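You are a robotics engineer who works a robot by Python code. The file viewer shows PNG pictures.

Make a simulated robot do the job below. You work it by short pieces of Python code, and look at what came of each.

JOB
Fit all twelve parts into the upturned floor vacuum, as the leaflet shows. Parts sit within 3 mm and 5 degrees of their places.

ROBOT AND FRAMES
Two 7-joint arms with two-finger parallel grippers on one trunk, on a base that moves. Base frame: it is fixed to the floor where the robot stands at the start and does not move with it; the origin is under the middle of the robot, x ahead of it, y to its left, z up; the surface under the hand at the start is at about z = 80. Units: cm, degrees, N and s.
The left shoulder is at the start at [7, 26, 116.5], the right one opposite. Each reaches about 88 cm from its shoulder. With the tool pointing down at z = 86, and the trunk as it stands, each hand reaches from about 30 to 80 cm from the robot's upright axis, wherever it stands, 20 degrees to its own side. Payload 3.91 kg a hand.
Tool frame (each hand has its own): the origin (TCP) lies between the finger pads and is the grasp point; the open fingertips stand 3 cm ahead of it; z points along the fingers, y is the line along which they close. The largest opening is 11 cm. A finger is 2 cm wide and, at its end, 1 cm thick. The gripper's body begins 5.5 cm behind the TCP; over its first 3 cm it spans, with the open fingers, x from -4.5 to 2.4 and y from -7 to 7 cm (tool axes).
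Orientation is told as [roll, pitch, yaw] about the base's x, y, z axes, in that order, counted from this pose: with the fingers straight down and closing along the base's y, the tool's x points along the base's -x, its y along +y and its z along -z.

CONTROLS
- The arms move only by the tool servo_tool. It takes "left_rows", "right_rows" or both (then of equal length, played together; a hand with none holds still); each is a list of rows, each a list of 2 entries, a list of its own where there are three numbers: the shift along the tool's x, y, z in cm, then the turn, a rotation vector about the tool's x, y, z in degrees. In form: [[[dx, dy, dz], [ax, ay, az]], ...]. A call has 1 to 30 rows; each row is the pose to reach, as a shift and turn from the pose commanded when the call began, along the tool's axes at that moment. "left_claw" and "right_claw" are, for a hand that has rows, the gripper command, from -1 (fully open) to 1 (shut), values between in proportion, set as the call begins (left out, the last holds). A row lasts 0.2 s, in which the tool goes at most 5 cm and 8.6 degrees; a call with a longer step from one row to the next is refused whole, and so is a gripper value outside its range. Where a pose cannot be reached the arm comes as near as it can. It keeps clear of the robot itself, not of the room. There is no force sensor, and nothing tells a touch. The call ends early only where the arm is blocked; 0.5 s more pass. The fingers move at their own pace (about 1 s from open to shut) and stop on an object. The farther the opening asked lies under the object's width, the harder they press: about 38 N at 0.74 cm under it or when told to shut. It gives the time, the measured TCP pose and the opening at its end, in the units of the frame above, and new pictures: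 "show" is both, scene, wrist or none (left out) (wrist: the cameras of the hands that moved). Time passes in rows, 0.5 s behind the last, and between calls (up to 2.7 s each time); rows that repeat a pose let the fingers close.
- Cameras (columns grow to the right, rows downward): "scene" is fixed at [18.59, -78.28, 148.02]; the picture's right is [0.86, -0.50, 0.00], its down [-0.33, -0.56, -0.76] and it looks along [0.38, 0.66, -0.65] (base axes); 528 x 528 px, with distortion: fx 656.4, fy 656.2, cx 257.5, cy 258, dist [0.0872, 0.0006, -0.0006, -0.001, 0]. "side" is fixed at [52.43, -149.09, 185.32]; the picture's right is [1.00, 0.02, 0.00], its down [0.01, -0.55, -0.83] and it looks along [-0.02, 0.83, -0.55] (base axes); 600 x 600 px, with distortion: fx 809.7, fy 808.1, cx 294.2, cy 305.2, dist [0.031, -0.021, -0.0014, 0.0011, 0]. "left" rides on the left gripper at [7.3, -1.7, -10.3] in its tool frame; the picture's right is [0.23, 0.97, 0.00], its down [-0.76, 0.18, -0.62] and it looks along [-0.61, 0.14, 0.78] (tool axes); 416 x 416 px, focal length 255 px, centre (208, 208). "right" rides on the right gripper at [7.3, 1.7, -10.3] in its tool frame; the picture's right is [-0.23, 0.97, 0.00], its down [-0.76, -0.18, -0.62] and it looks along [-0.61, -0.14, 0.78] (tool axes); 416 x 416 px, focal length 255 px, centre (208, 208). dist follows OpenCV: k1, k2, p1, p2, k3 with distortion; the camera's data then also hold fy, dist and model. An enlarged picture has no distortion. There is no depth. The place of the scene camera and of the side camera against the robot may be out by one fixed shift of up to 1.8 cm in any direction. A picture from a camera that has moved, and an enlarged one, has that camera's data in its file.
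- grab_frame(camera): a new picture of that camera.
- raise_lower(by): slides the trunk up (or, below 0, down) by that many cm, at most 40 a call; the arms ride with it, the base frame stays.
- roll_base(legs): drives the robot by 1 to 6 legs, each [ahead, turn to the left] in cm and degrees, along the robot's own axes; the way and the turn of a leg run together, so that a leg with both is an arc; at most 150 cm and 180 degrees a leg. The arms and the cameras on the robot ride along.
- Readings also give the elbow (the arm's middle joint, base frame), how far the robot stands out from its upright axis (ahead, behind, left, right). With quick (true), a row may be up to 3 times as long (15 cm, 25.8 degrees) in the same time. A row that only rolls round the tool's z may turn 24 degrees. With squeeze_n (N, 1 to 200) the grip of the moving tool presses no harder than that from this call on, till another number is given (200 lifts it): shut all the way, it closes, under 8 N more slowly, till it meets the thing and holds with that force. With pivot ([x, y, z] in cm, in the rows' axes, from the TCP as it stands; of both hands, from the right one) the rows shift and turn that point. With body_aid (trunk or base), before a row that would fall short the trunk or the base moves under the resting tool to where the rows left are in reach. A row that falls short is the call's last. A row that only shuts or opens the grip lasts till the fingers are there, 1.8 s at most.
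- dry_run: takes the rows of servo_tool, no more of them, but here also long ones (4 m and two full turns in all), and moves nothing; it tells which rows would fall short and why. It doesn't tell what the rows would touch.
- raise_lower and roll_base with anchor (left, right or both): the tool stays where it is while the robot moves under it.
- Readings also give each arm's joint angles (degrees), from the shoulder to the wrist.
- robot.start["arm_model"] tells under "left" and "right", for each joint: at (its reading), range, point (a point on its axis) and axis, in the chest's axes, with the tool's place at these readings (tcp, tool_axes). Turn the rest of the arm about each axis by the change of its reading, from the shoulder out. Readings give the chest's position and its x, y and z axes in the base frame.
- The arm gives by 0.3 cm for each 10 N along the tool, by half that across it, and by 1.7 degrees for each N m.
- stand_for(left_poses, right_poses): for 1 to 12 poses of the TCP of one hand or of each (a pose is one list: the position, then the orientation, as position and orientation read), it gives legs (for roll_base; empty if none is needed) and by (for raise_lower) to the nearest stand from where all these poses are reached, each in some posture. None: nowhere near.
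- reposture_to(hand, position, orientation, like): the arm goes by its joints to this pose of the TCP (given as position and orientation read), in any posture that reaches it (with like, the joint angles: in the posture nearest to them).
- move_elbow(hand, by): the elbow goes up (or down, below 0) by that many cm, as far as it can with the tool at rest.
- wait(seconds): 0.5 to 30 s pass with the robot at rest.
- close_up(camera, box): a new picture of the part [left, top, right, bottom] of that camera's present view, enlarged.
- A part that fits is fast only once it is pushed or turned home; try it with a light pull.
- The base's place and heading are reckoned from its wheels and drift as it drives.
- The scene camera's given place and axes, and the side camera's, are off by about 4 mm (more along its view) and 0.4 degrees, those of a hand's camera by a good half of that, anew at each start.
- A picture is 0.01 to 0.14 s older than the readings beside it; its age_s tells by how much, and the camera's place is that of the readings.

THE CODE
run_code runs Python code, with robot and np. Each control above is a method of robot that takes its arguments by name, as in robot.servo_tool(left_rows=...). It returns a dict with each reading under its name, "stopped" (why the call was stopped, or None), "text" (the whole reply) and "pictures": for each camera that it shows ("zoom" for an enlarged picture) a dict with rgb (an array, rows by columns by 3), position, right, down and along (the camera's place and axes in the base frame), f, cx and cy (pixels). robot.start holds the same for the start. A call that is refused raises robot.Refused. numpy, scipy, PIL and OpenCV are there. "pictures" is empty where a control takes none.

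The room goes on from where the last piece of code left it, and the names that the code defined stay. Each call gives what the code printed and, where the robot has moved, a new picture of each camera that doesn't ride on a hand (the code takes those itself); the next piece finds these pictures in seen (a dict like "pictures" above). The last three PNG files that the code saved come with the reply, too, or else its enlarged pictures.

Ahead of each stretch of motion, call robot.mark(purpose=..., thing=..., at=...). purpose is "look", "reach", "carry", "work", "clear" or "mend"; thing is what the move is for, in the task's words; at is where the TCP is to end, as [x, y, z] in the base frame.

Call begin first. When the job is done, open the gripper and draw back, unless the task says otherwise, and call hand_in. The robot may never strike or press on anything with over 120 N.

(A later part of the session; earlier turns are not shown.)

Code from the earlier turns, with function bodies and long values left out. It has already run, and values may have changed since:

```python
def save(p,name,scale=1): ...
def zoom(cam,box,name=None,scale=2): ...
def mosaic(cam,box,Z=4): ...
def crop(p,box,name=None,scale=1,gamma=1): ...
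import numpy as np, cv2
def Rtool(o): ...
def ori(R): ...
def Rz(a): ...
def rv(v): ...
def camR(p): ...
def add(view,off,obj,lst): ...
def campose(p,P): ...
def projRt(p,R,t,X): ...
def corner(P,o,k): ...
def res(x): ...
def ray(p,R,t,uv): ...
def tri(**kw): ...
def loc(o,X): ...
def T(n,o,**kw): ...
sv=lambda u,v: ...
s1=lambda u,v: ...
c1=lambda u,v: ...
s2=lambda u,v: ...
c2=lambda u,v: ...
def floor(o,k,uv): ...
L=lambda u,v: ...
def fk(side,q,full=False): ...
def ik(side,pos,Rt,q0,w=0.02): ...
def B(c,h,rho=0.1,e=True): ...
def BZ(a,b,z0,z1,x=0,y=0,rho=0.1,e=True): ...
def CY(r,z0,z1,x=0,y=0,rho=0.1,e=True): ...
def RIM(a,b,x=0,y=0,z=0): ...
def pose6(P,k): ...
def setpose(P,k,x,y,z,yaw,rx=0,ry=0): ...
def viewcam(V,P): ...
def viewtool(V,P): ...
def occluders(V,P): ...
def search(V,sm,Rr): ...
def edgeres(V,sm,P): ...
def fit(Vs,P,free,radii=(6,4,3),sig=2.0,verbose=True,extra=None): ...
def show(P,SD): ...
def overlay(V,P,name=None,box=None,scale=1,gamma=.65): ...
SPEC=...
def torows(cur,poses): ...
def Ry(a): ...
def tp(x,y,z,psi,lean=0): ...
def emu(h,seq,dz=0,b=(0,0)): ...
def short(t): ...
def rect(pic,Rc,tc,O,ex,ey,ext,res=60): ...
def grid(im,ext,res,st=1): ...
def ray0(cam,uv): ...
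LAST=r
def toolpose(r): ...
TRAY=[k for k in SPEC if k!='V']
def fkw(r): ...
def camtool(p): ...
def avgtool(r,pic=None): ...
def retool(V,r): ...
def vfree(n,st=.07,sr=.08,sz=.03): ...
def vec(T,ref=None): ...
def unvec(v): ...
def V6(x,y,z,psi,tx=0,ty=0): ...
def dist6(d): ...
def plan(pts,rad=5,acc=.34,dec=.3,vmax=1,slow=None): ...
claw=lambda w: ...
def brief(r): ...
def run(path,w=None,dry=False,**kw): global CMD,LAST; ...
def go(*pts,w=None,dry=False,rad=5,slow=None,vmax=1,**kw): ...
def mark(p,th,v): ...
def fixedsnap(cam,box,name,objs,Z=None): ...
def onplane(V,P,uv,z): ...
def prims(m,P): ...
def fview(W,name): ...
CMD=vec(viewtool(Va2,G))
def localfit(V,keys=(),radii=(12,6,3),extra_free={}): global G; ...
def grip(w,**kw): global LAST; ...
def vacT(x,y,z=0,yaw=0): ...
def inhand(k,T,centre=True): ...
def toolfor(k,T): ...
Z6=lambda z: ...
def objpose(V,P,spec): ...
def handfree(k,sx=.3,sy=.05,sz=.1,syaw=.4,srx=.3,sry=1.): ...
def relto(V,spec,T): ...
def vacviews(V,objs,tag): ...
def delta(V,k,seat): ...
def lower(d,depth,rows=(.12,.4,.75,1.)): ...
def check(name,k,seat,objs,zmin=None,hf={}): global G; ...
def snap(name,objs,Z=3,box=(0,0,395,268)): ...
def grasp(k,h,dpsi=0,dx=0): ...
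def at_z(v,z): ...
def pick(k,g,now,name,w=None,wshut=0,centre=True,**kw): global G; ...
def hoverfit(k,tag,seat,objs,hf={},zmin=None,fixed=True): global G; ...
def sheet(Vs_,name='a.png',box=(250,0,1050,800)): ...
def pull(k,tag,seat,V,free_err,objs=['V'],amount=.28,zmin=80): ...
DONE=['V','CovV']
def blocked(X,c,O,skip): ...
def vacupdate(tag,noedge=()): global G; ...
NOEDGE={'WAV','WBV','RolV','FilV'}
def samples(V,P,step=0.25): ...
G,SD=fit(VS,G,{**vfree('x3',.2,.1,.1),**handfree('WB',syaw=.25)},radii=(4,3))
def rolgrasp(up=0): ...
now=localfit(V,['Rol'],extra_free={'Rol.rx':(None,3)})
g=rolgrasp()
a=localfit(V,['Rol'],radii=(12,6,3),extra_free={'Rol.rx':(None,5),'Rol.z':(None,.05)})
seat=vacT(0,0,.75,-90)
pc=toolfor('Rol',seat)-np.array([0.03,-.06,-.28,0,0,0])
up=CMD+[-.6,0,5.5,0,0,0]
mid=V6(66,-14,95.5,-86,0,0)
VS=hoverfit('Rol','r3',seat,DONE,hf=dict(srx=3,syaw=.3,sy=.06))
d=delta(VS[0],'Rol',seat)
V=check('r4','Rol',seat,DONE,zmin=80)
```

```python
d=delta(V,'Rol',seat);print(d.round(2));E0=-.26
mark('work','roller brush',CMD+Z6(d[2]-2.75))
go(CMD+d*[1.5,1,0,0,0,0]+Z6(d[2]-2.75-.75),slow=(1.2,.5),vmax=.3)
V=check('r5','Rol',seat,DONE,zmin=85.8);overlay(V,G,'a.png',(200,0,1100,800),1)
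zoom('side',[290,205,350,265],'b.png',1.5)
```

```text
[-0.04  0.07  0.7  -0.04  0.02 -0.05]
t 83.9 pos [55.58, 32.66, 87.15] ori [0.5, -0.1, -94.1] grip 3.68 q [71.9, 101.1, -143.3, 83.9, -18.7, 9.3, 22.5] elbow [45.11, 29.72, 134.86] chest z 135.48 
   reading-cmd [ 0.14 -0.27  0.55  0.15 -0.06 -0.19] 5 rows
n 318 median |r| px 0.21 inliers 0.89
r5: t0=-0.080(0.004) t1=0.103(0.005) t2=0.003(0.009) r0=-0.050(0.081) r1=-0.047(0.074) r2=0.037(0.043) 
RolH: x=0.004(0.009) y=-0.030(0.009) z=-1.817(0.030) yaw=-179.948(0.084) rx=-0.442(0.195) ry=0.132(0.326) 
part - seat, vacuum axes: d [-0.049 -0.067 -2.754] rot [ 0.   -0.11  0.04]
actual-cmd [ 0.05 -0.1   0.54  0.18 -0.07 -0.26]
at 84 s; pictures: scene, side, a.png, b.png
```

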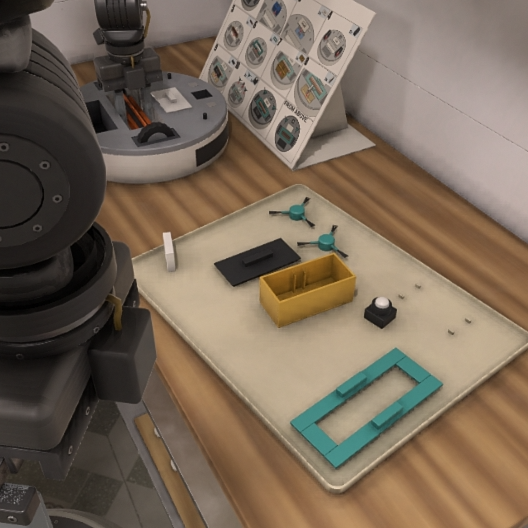

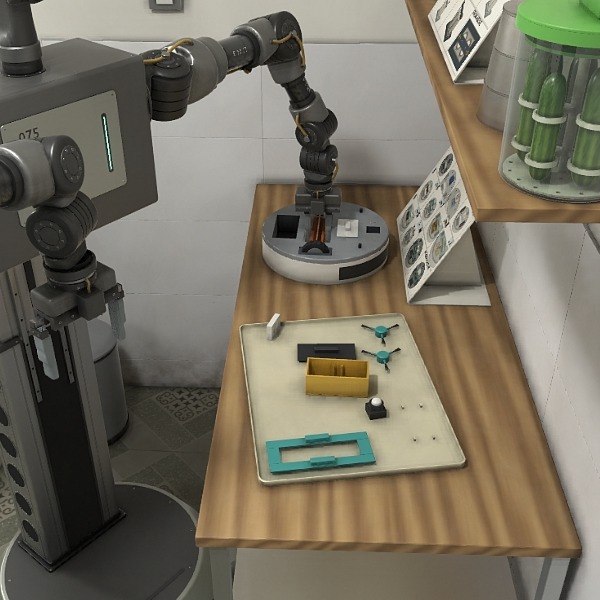

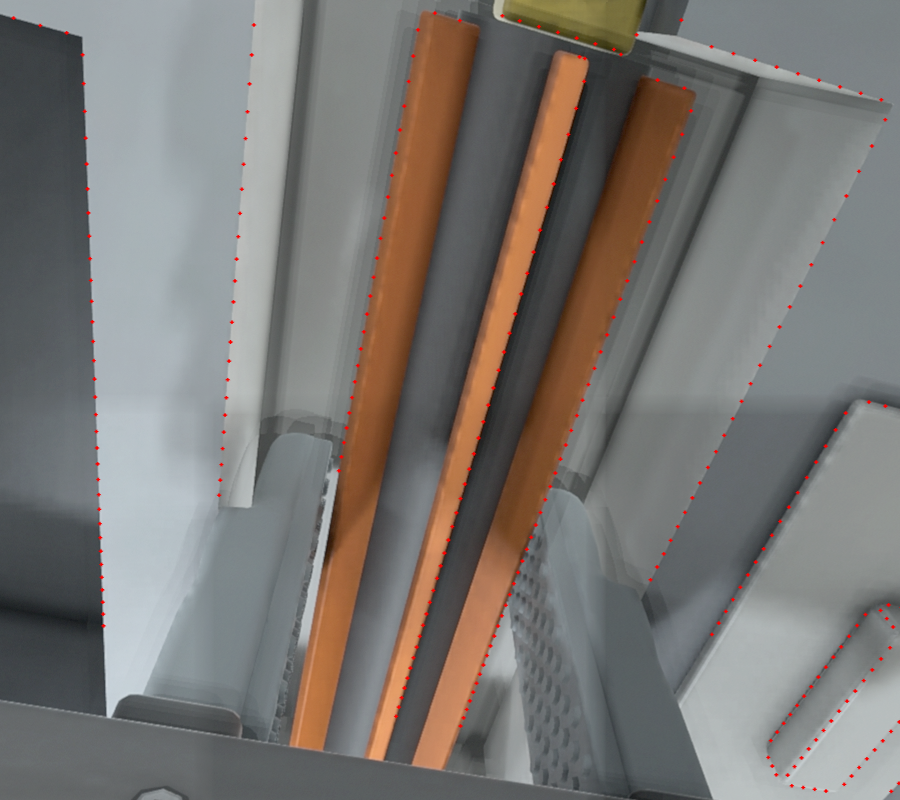

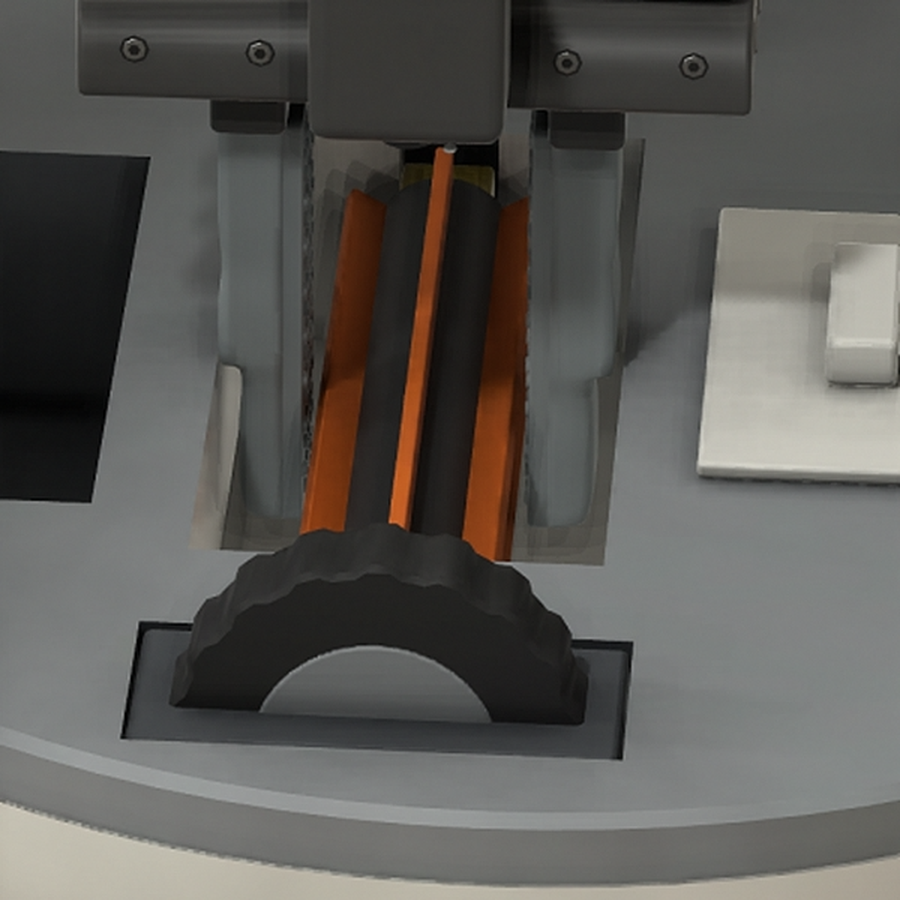

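```python
V=pull('Rol','r6',seat,V,E0,DONE,zmin=85.8,amount=.26);overlay(V,G,'a.png',(200,0,1100,800),.7)
```

```text
pressed with about 27 N
t 84.8 pos [55.4, 32.72, 87.26] ori [0.4, 0.0, -94.1] grip 3.68 q [72.3, 101.2, -143.5, 84.3, -18.9, 8.6, 22.5] elbow [44.89, 29.38, 135.07] chest z 135.97 
   reading-cmd [ 0.03 -0.18 -0.35  0.16  0.07 -0.14] 2 rows
n 319 median |r| px 0.24 inliers 0.89
r6: t0=-0.042(0.005) t1=0.024(0.005) t2=-0.028(0.009) r0=-0.066(0.081) r1=-0.025(0.075) r2=-0.006(0.043) 
RolH: x=0.006(0.009) y=-0.027(0.009) z=-1.809(0.030) yaw=-179.928(0.084) rx=-0.505(0.195) ry=0.201(0.322) 
part - seat, vacuum axes: d [-0.056 -0.073 -2.561] rot [0.21 0.04 0.06]
actual-cmd [ 0.05 -0.12 -0.33  0.18  0.08 -0.19]
rise 0.185
at 85 s; pictures: scene, side, a.png
```

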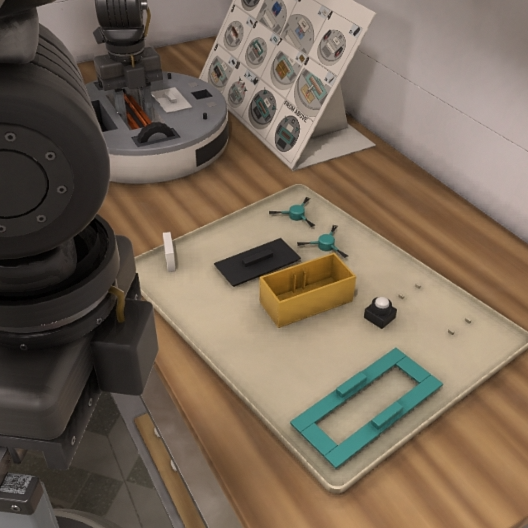

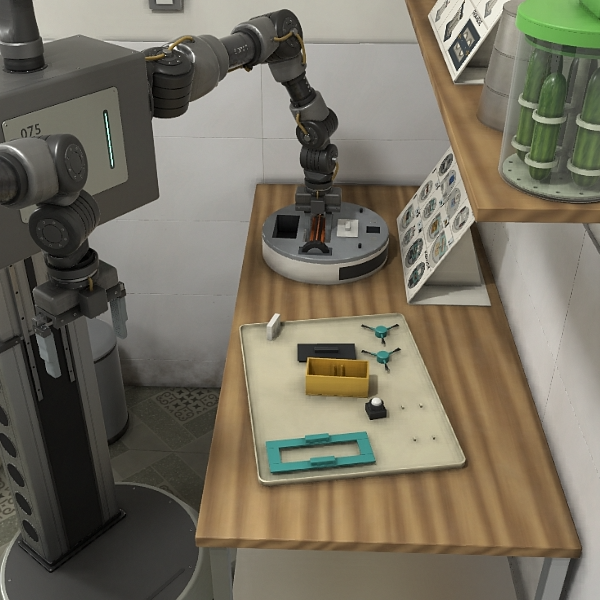

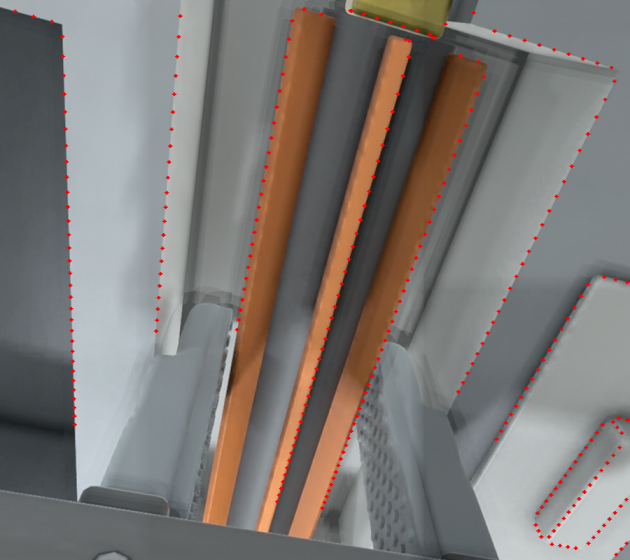

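```python
mark('clear','roller brush',CMD+Z6(6))
grip(4.1)
setpose(G,'RolV',0,0,-2.0,-90);SPEC['RolV']=('rol','RolV','vac')
def seatfit(key,tag,objs,zmin,fixed=True,box=(0,0,395,268),pri=None):
    """pose of a released part against the vacuum"""
    global G
    V=snap(tag,objs+[key],box=box);L=[V]+(list(vacviews(V,objs+[key],tag)) if fixed else [])
    for W in L: W['zmin']={key:zmin}
    was=key in NOEDGE;NOEDGE.discard(key)
    fr={**vfree(tag,.2,.1,.1),**{f'{key}.{a}':(None,s) for a,s in dict(x=.15,y=.15,z=.2,yaw=.6,rx=1,ry=.6).items()},**(pri or {})}
    G,SD=fit(L,G,fr,radii=(8,5,3));show(G,SD);sheet(L) if fixed else overlay(V,G,'a.png')
    if was:NOEDGE.add(key)
    return L
L=seatfit('RolV','r7',DONE,85.8,pri={'RolV.rx':(None,4)})
```

```text
t 85.7 pos [55.42, 32.75, 87.48] ori [0.3, -0.3, -94.2] grip 4.09 q [72.2, 101.3, -143.4, 84.2, -18.9, 9.0, 22.3] elbow [44.86, 29.78, 135.2] chest z 135.98 
n 1658 median |r| px 0.33 inliers 0.94
r7: t0=-0.054(0.004) t1=0.065(0.005) t2=-0.085(0.009) r0=-0.051(0.080) r1=-0.001(0.072) r2=0.042(0.041) 
RolV: x=-0.049(0.007) y=0.041(0.014) z=-1.979(0.015) yaw=-89.889(0.062) rx=-0.403(0.227) ry=-0.197(0.204)
at 86 s; pictures: scene, side, a.png
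```

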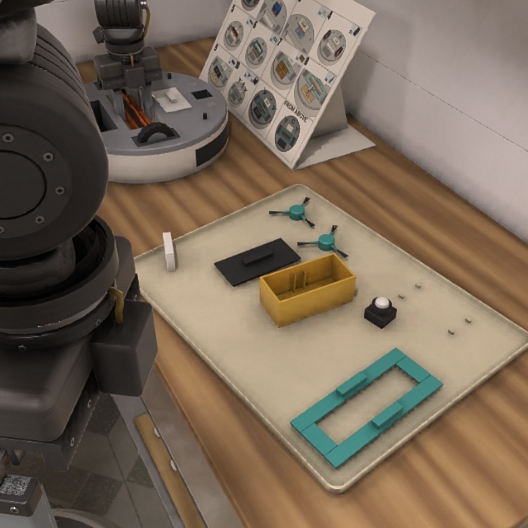

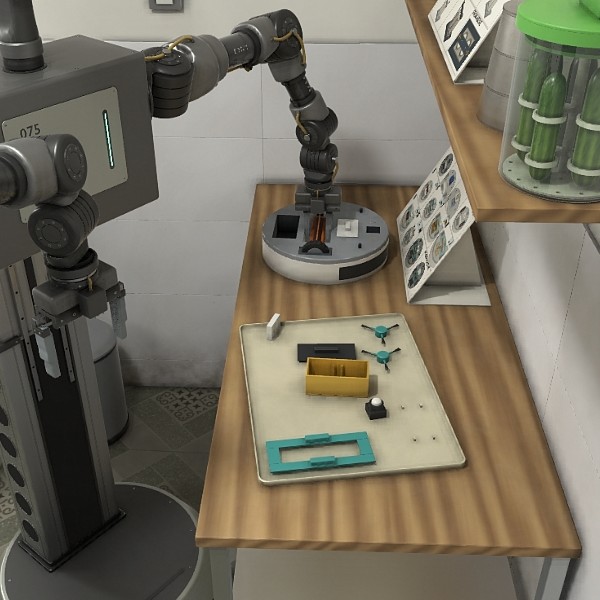

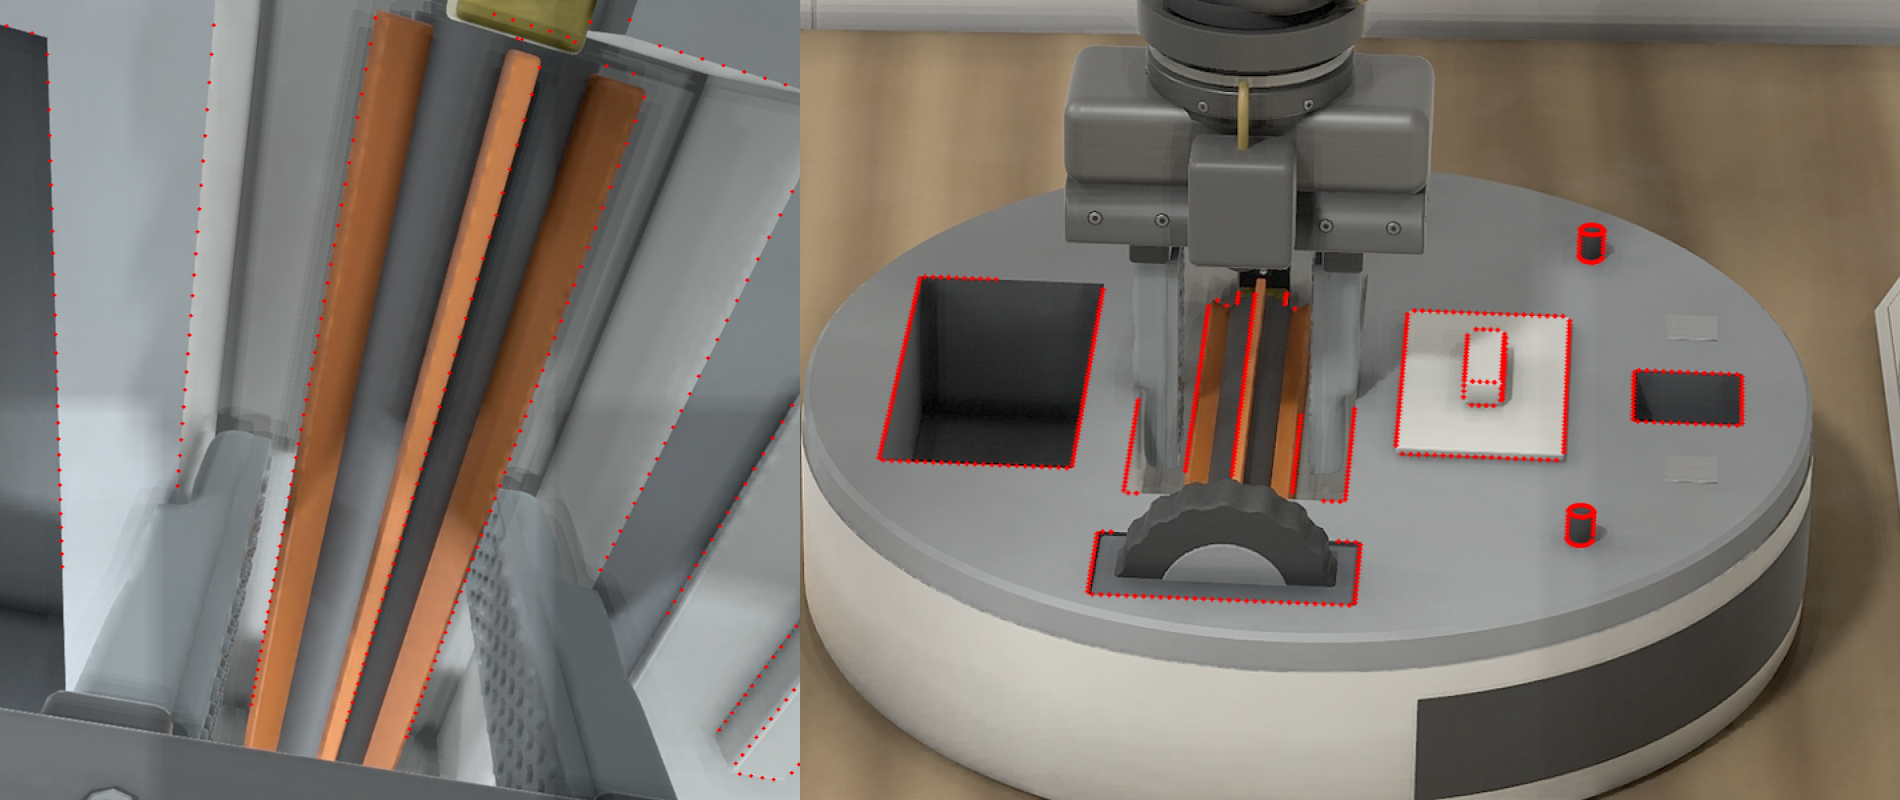

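```python
DONE.append('RolV')
g=grasp('Gua',G['gua.h']+.1,-180);print(g.round(2))
mark('reach','brush guard',g)
go(at_z(CMD,96.5),at_z(g,94),g+Z6(4.2),rad=(4,4))
V=snap('g1',TRAY,box=(0,0,416,280));now=localfit(V,['Gua']);print('actual-cmd',(now-CMD).round(2));overlay(V,G,'a.png',(0,0,1248,900),.8)
W=vacupdate('g1');overlay(W[0],G,'b.png')
```

```text
[  55.22  -41.44   84.37 -170.82    0.      0.  ]
t 90.7 pos [55.2, -41.49, 88.55] ori [0.1, 0.0, -170.9] grip 4.09 q [74.2, 15.1, -106.8, 74.6, -65.7, -9.3, 18.0] elbow [58.07, -20.7, 125.01] chest z 136.07 
   reading-cmd [ 0.03 -0.08 -0.02 -0.05 -0.12 -0.  ] 23 rows
n 338 median |r| px 0.63 inliers 0.75
g1: t0=-0.005(0.111) t1=0.007(0.111) t2=-0.052(0.014) r0=-0.009(0.096) r1=-0.118(0.077) r2=-0.000(0.100) 
Gua: x=55.249(0.112) y=-41.480(0.112) yaw=9.217(0.115) 
actual-cmd [ 0.03 -0.04 -0.08  0.01 -0.08 -0.16]
n 1001 median |r| px 0.14 inliers 0.95
vacuum moved by [ 0.02  -0.01   0.067]
at 91 s; pictures: scene, side, a.png, b.png
```

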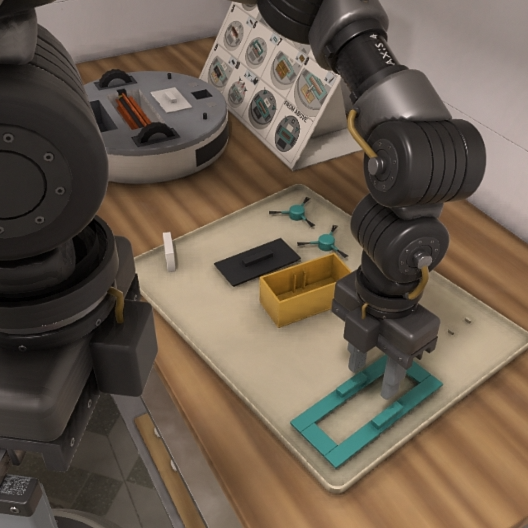

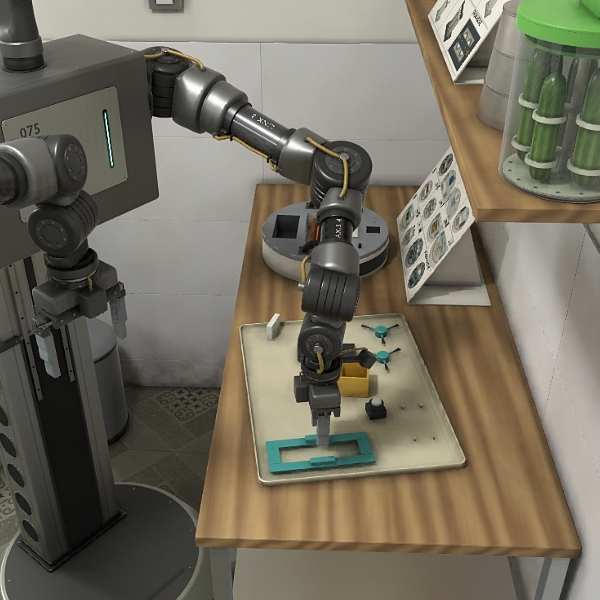

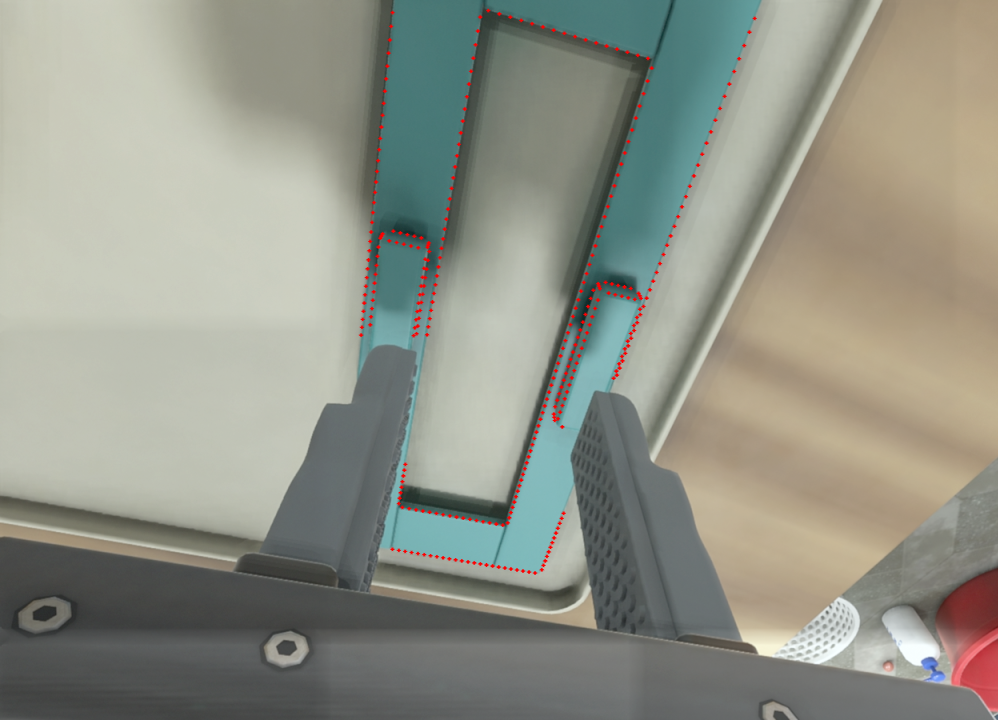

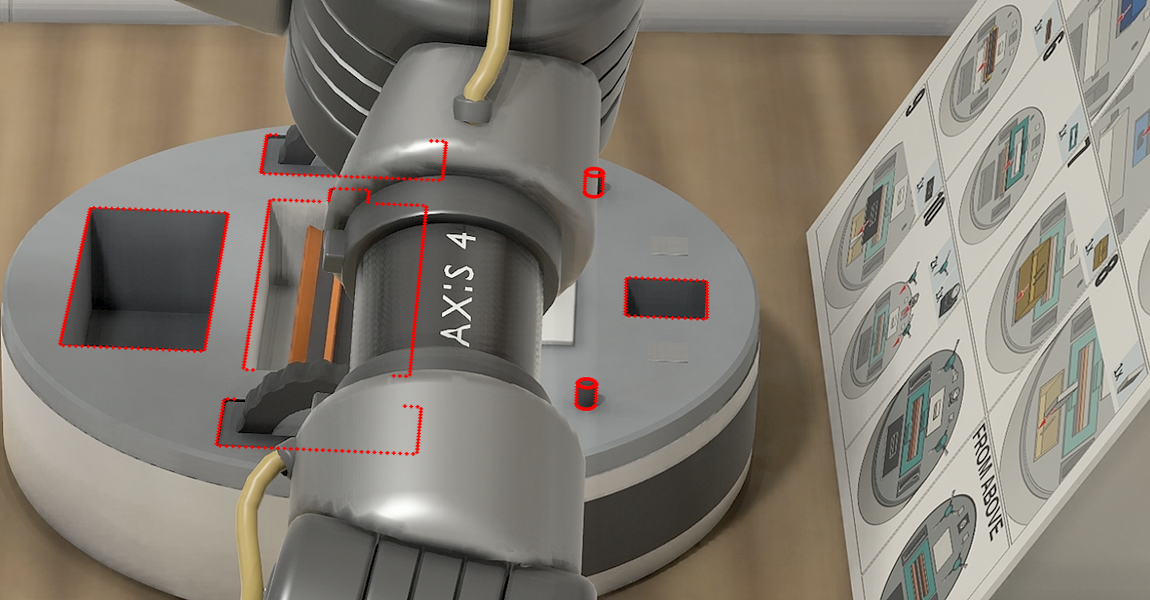

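```python
g=grasp('Gua',G['gua.h']+.1,-180)
go(CMD+(g-now),w=8.6,vmax=.2)
print(LAST['left_grip_width'])
grip(0)
V=snap('g2',TRAY,box=(0,0,416,280));a=localfit(V,['Gua'],radii=(8,5,3));print('actual-cmd',(a-CMD).round(2),'actual-wanted',(a-g).round(2))
H=inhand('Gua',viewtool(V,G))
assert 6.7<LAST['left_grip_width']<7.3
TRAY.remove('Gua')
seat=vacT(0,0,0,90);pc=toolfor('Gua',seat)-np.array([0.04,.02,-.28,0,0,0]);print(pc.round(2))
mark('carry','brush guard',pc+Z6(-.6))
go(at_z(CMD,94),at_z(pc,95.6),pc+Z6(.5),rad=(5,2.2))
VS=hoverfit('Gua','g3',seat,DONE,hf=dict(syaw=.4));sheet(VS,box=(200,0,1100,800))
```

```text
t 92.2 pos [55.34, -41.7, 84.52] ori [0.1, 0.0, -170.8] grip 8.57 q [70.3, 12.9, -108.4, 67.5, -61.7, -9.3, 13.6] elbow [56.8, -21.34, 122.42] chest z 136.07 
   reading-cmd [ 0.12 -0.25  0.07 -0.02 -0.18 -0.15] 5 rows
8.57
t 93.3 pos [55.33, -41.69, 84.49] ori [0.1, -0.1, -170.8] grip 6.99 q [70.3, 12.9, -108.4, 67.5, -61.7, -9.3, 13.6] elbow [56.89, -21.34, 122.42] chest z 136.06 
n 246 median |r| px 0.6 inliers 0.74
g2: t0=0.001(0.111) t1=0.018(0.111) t2=0.088(0.019) r0=0.010(0.098) r1=-0.022(0.096) r2=0.000(0.100) 
Gua: x=55.243(0.112) y=-41.592(0.112) yaw=9.137(0.118) 
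actual-cmd [ 0.01 -0.16  0.17  0.   -0.15 -0.12] actual-wanted [-0.02 -0.11  0.25 -0.01 -0.07  0.04]
in hand [ 0.02  0.   -4.11] [ 0.06 -0.05 -0.07]
[ 5.552e+01  3.286e+01  9.172e+01 -9.398e+01 -5.000e-02  0.000e+00]
t 98.4 pos [55.7, 32.62, 92.07] ori [0.2, -0.2, -94.3] grip 6.99 q [70.5, 109.5, -127.2, 89.4, -34.3, 7.0, 16.0] elbow [41.24, 31.22, 137.2] chest z 135.76 
   reading-cmd [ 0.17 -0.2  -0.14 -0.31 -0.14 -0.14] 23 rows
vacuum moved by [-0. -0.  0.]
part - seat, vacuum axes: d [ 0.078 -0.122  0.658] rot [ 0.06  0.14 -0.32]
n 2258 median |r| px 0.34 inliers 0.91
g3: t0=-0.076(0.007) t1=0.056(0.014) t2=-0.101(0.007) r0=-0.003(0.077) r1=-0.016(0.045) r2=-0.026(0.047) 
GuaH: x=0.014(0.006) y=-0.044(0.004) z=-3.933(0.009) yaw=-0.056(0.041) rx=0.339(0.137) ry=-0.120(0.089) 
part - seat, vacuum axes: d [ 0.054 -0.088  0.696] rot [ 0.01  0.19 -0.4 ]
actual-cmd [ 0.03 -0.06 -0.26 -0.35 -0.08 -0.14]
at 98 s; pictures: scene, side, a.png
```

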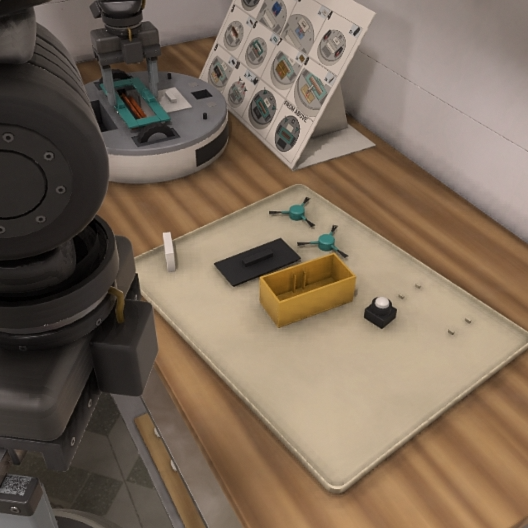

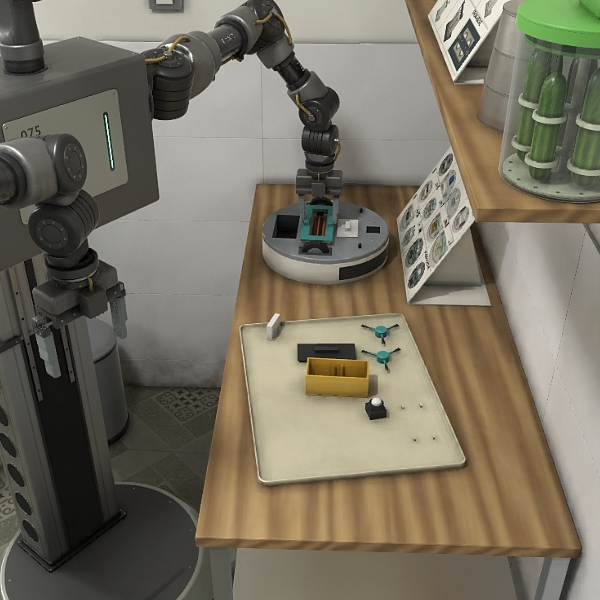

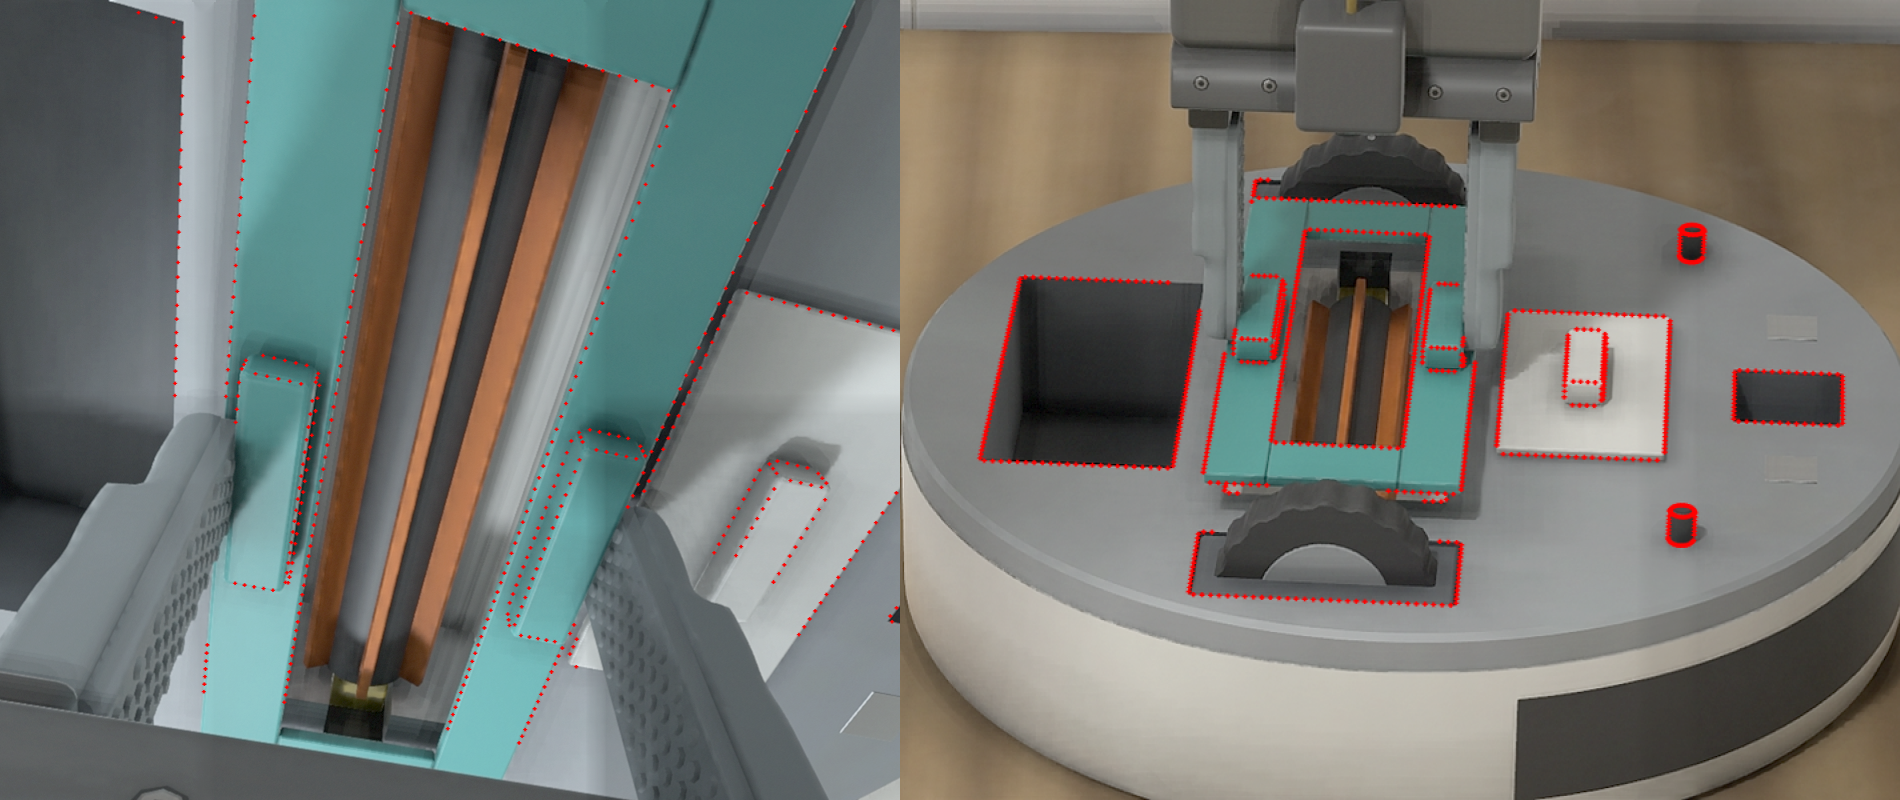

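```python
d=delta(VS[0],'Gua',seat);print(d.round(2));E0=vec(viewtool(VS[0],G),CMD[3])[2]-CMD[2]
d[:2]+=[-.025,.045]
mark('work','brush guard',CMD+Z6(d[2]-.6))
lower(d,.58+.72,rows=(.15,.35,.55,.8,1.))
V=check('g4','Gua',seat,DONE,zmin=80);overlay(V,G,'a.png',(200,0,1100,800),.9)
```

```text
[-0.06  0.09 -0.7   0.4  -0.02 -0.19]
t 99.9 pos [55.49, 32.69, 90.7] ori [0.1, -0.1, -93.9] grip 6.99 q [71.8, 107.3, -131.9, 87.2, -30.8, 7.8, 17.2] elbow [41.94, 30.97, 136.53] chest z 135.67 
   reading-cmd [ 0.07 -0.25  0.47 -0.34  0.    0.1 ] 6 rows
n 474 median |r| px 0.38 inliers 0.86
g4: t0=-0.015(0.009) t1=0.031(0.010) t2=-0.008(0.008) r0=0.019(0.087) r1=0.005(0.055) r2=0.014(0.046) 
GuaH: x=0.012(0.006) y=-0.046(0.004) z=-3.931(0.015) yaw=-0.057(0.049) rx=0.534(0.215) ry=-0.113(0.175) 
part - seat, vacuum axes: d [ 0.017 -0.016 -0.558] rot [0.12 0.45 0.06]
actual-cmd [ 0.09 -0.13  0.48 -0.29  0.07  0.1 ]
at 100 s; pictures: scene, side, a.png
```

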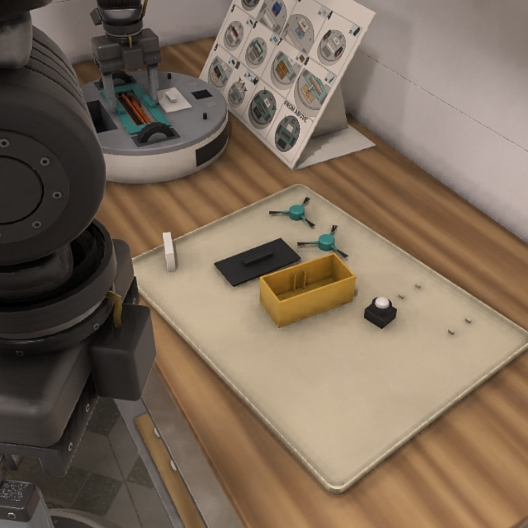

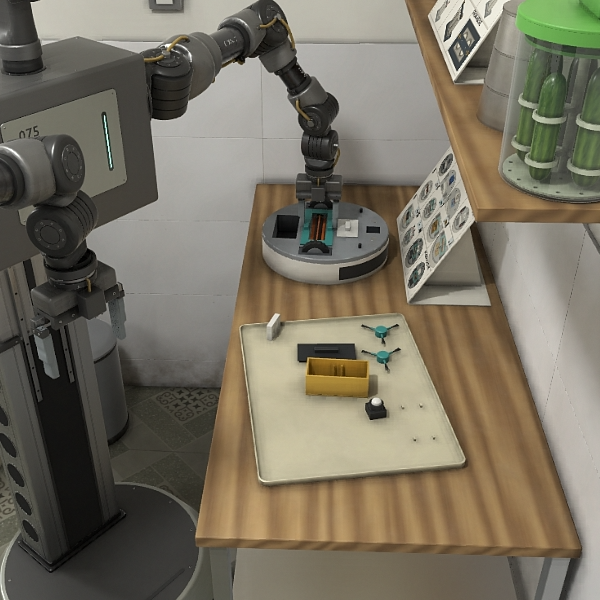

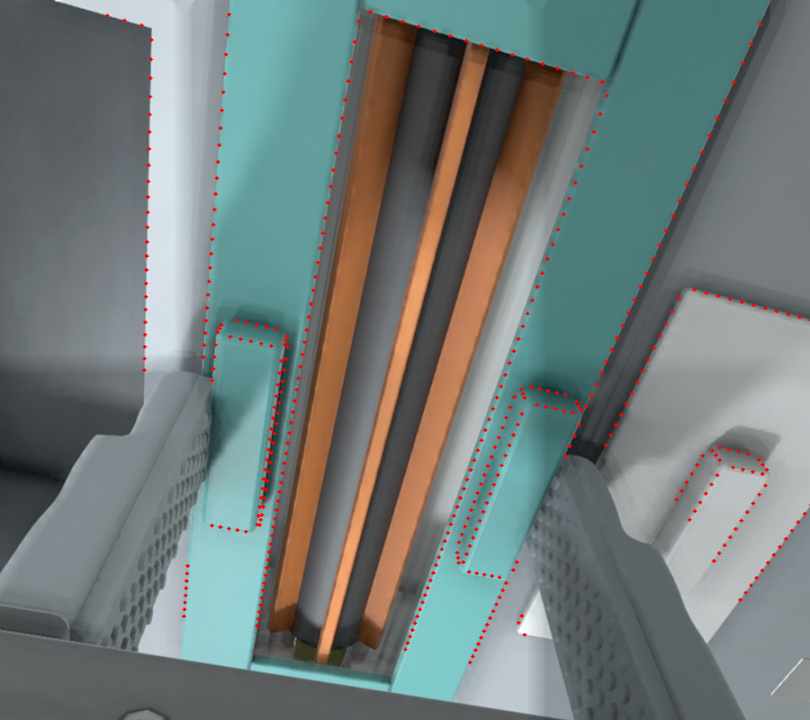

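```python
V=pull('Gua','g5',seat,V,E0,DONE);overlay(V,G,'a.png',(200,0,1100,800),.6)
```

```text
pressed with about 25 N
t 100.6 pos [55.49, 32.7, 90.7] ori [0.1, -0.1, -93.9] grip 6.99 q [71.2, 108.1, -130.5, 88.5, -31.5, 7.0, 17.2] elbow [42.09, 31.3, 136.65] chest z 135.61 
   reading-cmd [ 0.1  -0.26 -0.53 -0.33 -0.03  0.1 ] 2 rows
n 472 median |r| px 0.38 inliers 0.85
g5: t0=-0.030(0.009) t1=0.031(0.010) t2=-0.020(0.008) r0=0.019(0.087) r1=0.015(0.055) r2=0.005(0.046) 
GuaH: x=0.012(0.006) y=-0.044(0.004) z=-3.923(0.015) yaw=-0.069(0.048) rx=0.706(0.212) ry=-0.106(0.172) 
part - seat, vacuum axes: d [ 0.015 -0.017 -0.549] rot [0.08 0.64 0.04]
actual-cmd [ 0.09 -0.13 -0.54 -0.29  0.03  0.12]
rise 0.001
at 101 s; pictures: scene, side, a.png
```

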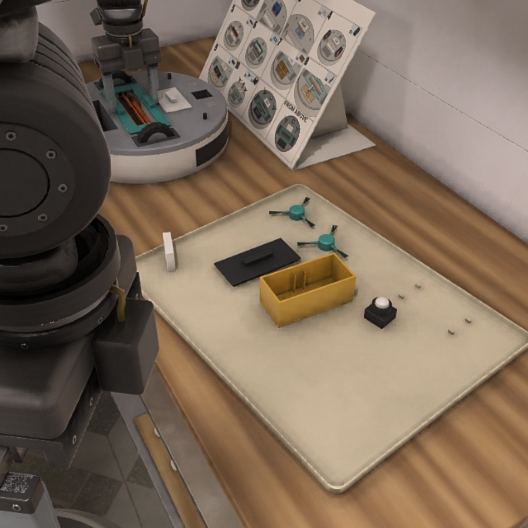

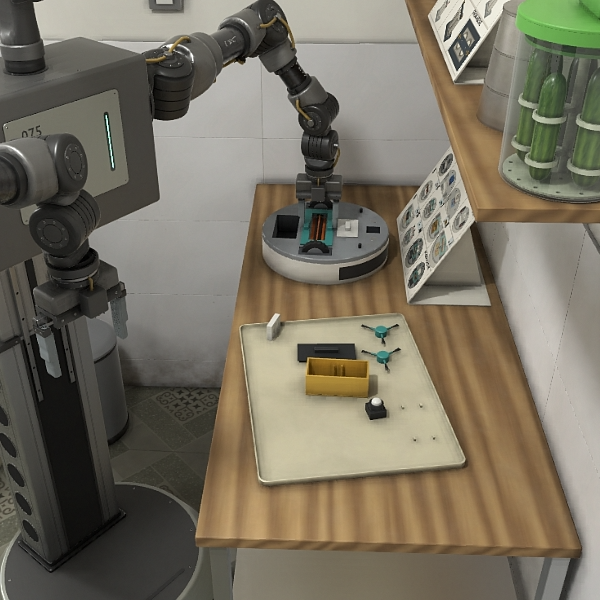

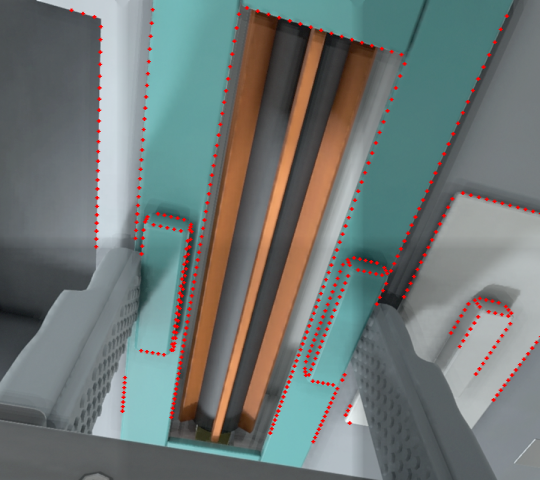

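```python
setpose(G,'GuaV',0,0,-.55,90);SPEC['GuaV']=('gua','GuaV','vac');DONE.append('GuaV')
mark('clear','brush guard',CMD+Z6(5))
grip(7.9)
g=grasp('Bin',G['bin.h']-.95,-180);print(g.round(2))
mark('reach','dust bin',g)
go(at_z(CMD,96.5),at_z(g,95.5),g+Z6(2.6),rad=(3.5,4))
V=snap('n1',TRAY,box=(0,0,416,280));now=localfit(V,['Bin']);print('actual-cmd',(now-CMD).round(2));overlay(V,G,'a.png',(0,0,1248,900),.8)
```

```text
t 101.4 pos [55.45, 32.81, 91.04] ori [0.0, -0.1, -93.4] grip 7.89 q [71.1, 108.3, -130.1, 88.6, -31.9, 7.1, 17.5] elbow [41.45, 31.19, 136.9] chest z 135.72 
[  58.89  -22.18   87.3  -183.75    0.      0.  ]
t 105.5 pos [58.88, -22.28, 89.91] ori [0.3, 0.0, 176.1] grip 7.89 q [70.3, 45.9, -101.2, 102.7, -67.4, -18.7, -0.4] elbow [62.4, -1.05, 125.51] chest z 135.78 
   reading-cmd [ 0.02 -0.1   0.02 -0.12 -0.31  0.03] 18 rows
n 601 median |r| px 0.39 inliers 0.91
n1: t0=-0.018(0.010) t1=0.012(0.019) t2=-0.099(0.008) r0=0.071(0.072) r1=-0.019(0.062) r2=-0.013(0.036) 
Bin: x=58.881(0.007) y=-22.182(0.014) yaw=-3.861(0.063) 
actual-cmd [-0.   -0.06 -0.07 -0.13 -0.26  0.01]
at 106 s; pictures: scene, side, a.png
```

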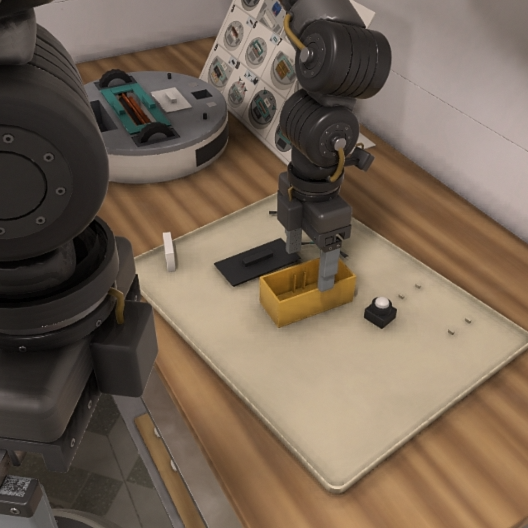

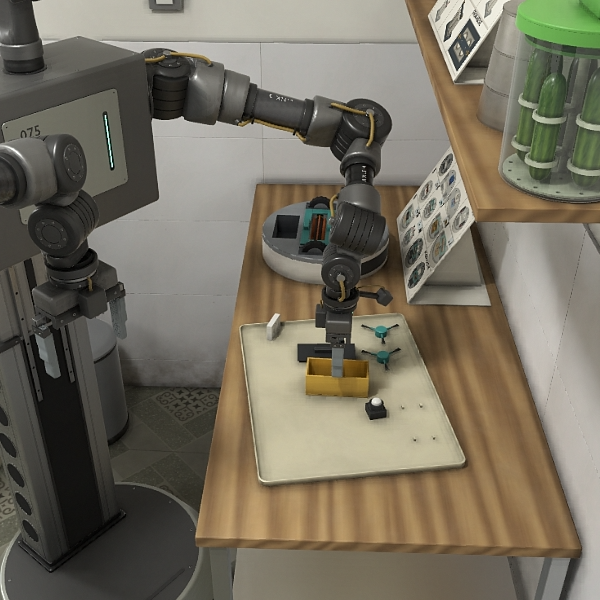

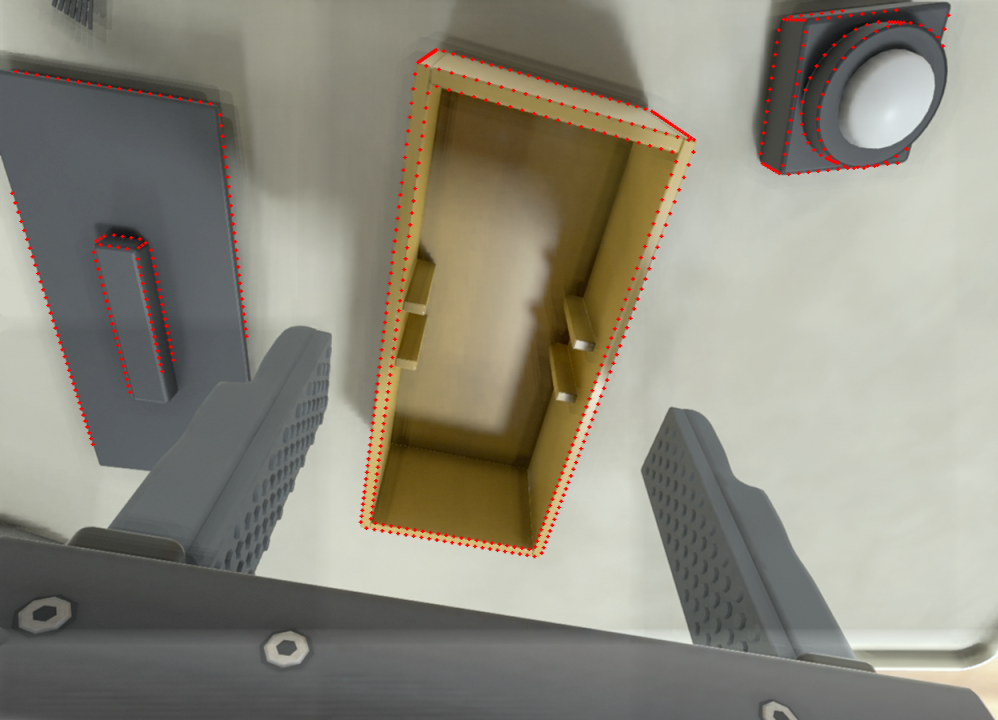

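```python
g=grasp('Bin',G['bin.h']-1.0,-180)
V,H=pick('Bin',g,now,'n2')
assert 5.4<LAST['left_grip_width']<6
TRAY.remove('Bin')
seat=vacT(G['vac.bx'],0,0,90);pc=toolfor('Bin',seat)-np.array([0.04,-.02,-.28,-.3,0,0]);print(pc.round(2))
mark('carry','dust bin',pc+Z6(-3.7))
go(at_z(CMD,96.5),at_z(pc,98),pc+Z6(.5),rad=(5,2.4))
VS=hoverfit('Bin','n3',seat,DONE,hf=dict(syaw=.4));sheet(VS,box=(200,0,1100,800))
```

```text
t 106.5 pos [58.96, -22.39, 87.32] ori [-0.2, 0.1, 176.1] grip 7.89 q [68.3, 44.0, -103.6, 98.4, -63.5, -19.5, -2.9] elbow [62.39, -1.75, 124.5] chest z 135.99 
   reading-cmd [ 0.09 -0.24 -0.01 -0.11 -0.06 -0.1 ] 3 rows
t 107.6 pos [58.97, -22.39, 87.35] ori [-0.1, 0.1, 176.1] grip 5.77 q [68.3, 44.0, -103.5, 98.4, -63.6, -19.5, -3.0] elbow [62.39, -1.75, 124.5] chest z 135.99 
n 450 median |r| px 0.64 inliers 0.83
n2: t0=-0.019(0.009) t1=0.042(0.015) t2=-0.176(0.012) r0=0.065(0.076) r1=-0.036(0.067) r2=0.046(0.035) 
Bin: x=58.903(0.008) y=-22.011(0.013) yaw=-3.993(0.092) 
actual-cmd [ 0.05 -0.14 -0.12 -0.09  0.01 -0.18] actual-wanted [ 0.05 -0.08 -0.06  0.04  0.27 -0.19]
in hand [-0.07  0.22 -6.68] [-0.28  0.17 -0.18]
[ 4.744e+01  3.353e+01  9.430e+01 -9.368e+01  1.700e-01 -1.000e-02]
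t 111.9 pos [47.41, 33.43, 94.45] ori [0.1, 0.0, -94.0] grip 5.77 q [74.6, 123.6, -127.2, 101.0, -39.2, 0.0, 9.5] elbow [32.26, 34.06, 139.2] chest z 135.99 
   reading-cmd [-0.01 -0.09 -0.33 -0.31 -0.2  -0.1 ] 19 rows
vacuum moved by [-0.01  0.    0.01]
part - seat, vacuum axes: d [-0.023  0.021  0.42 ] rot [-0.14 -0.31 -0.05]
n 2836 median |r| px 0.37 inliers 0.9
n3: t0=0.007(0.008) t1=0.031(0.009) t2=-0.057(0.014) r0=0.026(0.061) r1=-0.022(0.053) r2=0.043(0.036) 
BinH: x=-0.063(0.006) y=-0.047(0.011) z=-6.668(0.013) yaw=-0.077(0.049) rx=-0.255(0.140) ry=0.136(0.073) 
part - seat, vacuum axes: d [-0.009  0.018  0.398] rot [-0.09 -0.39 -0.02]
actual-cmd [-0.03  0.01 -0.4  -0.24 -0.14 -0.13]
at 112 s; pictures: scene, side, a.png
```

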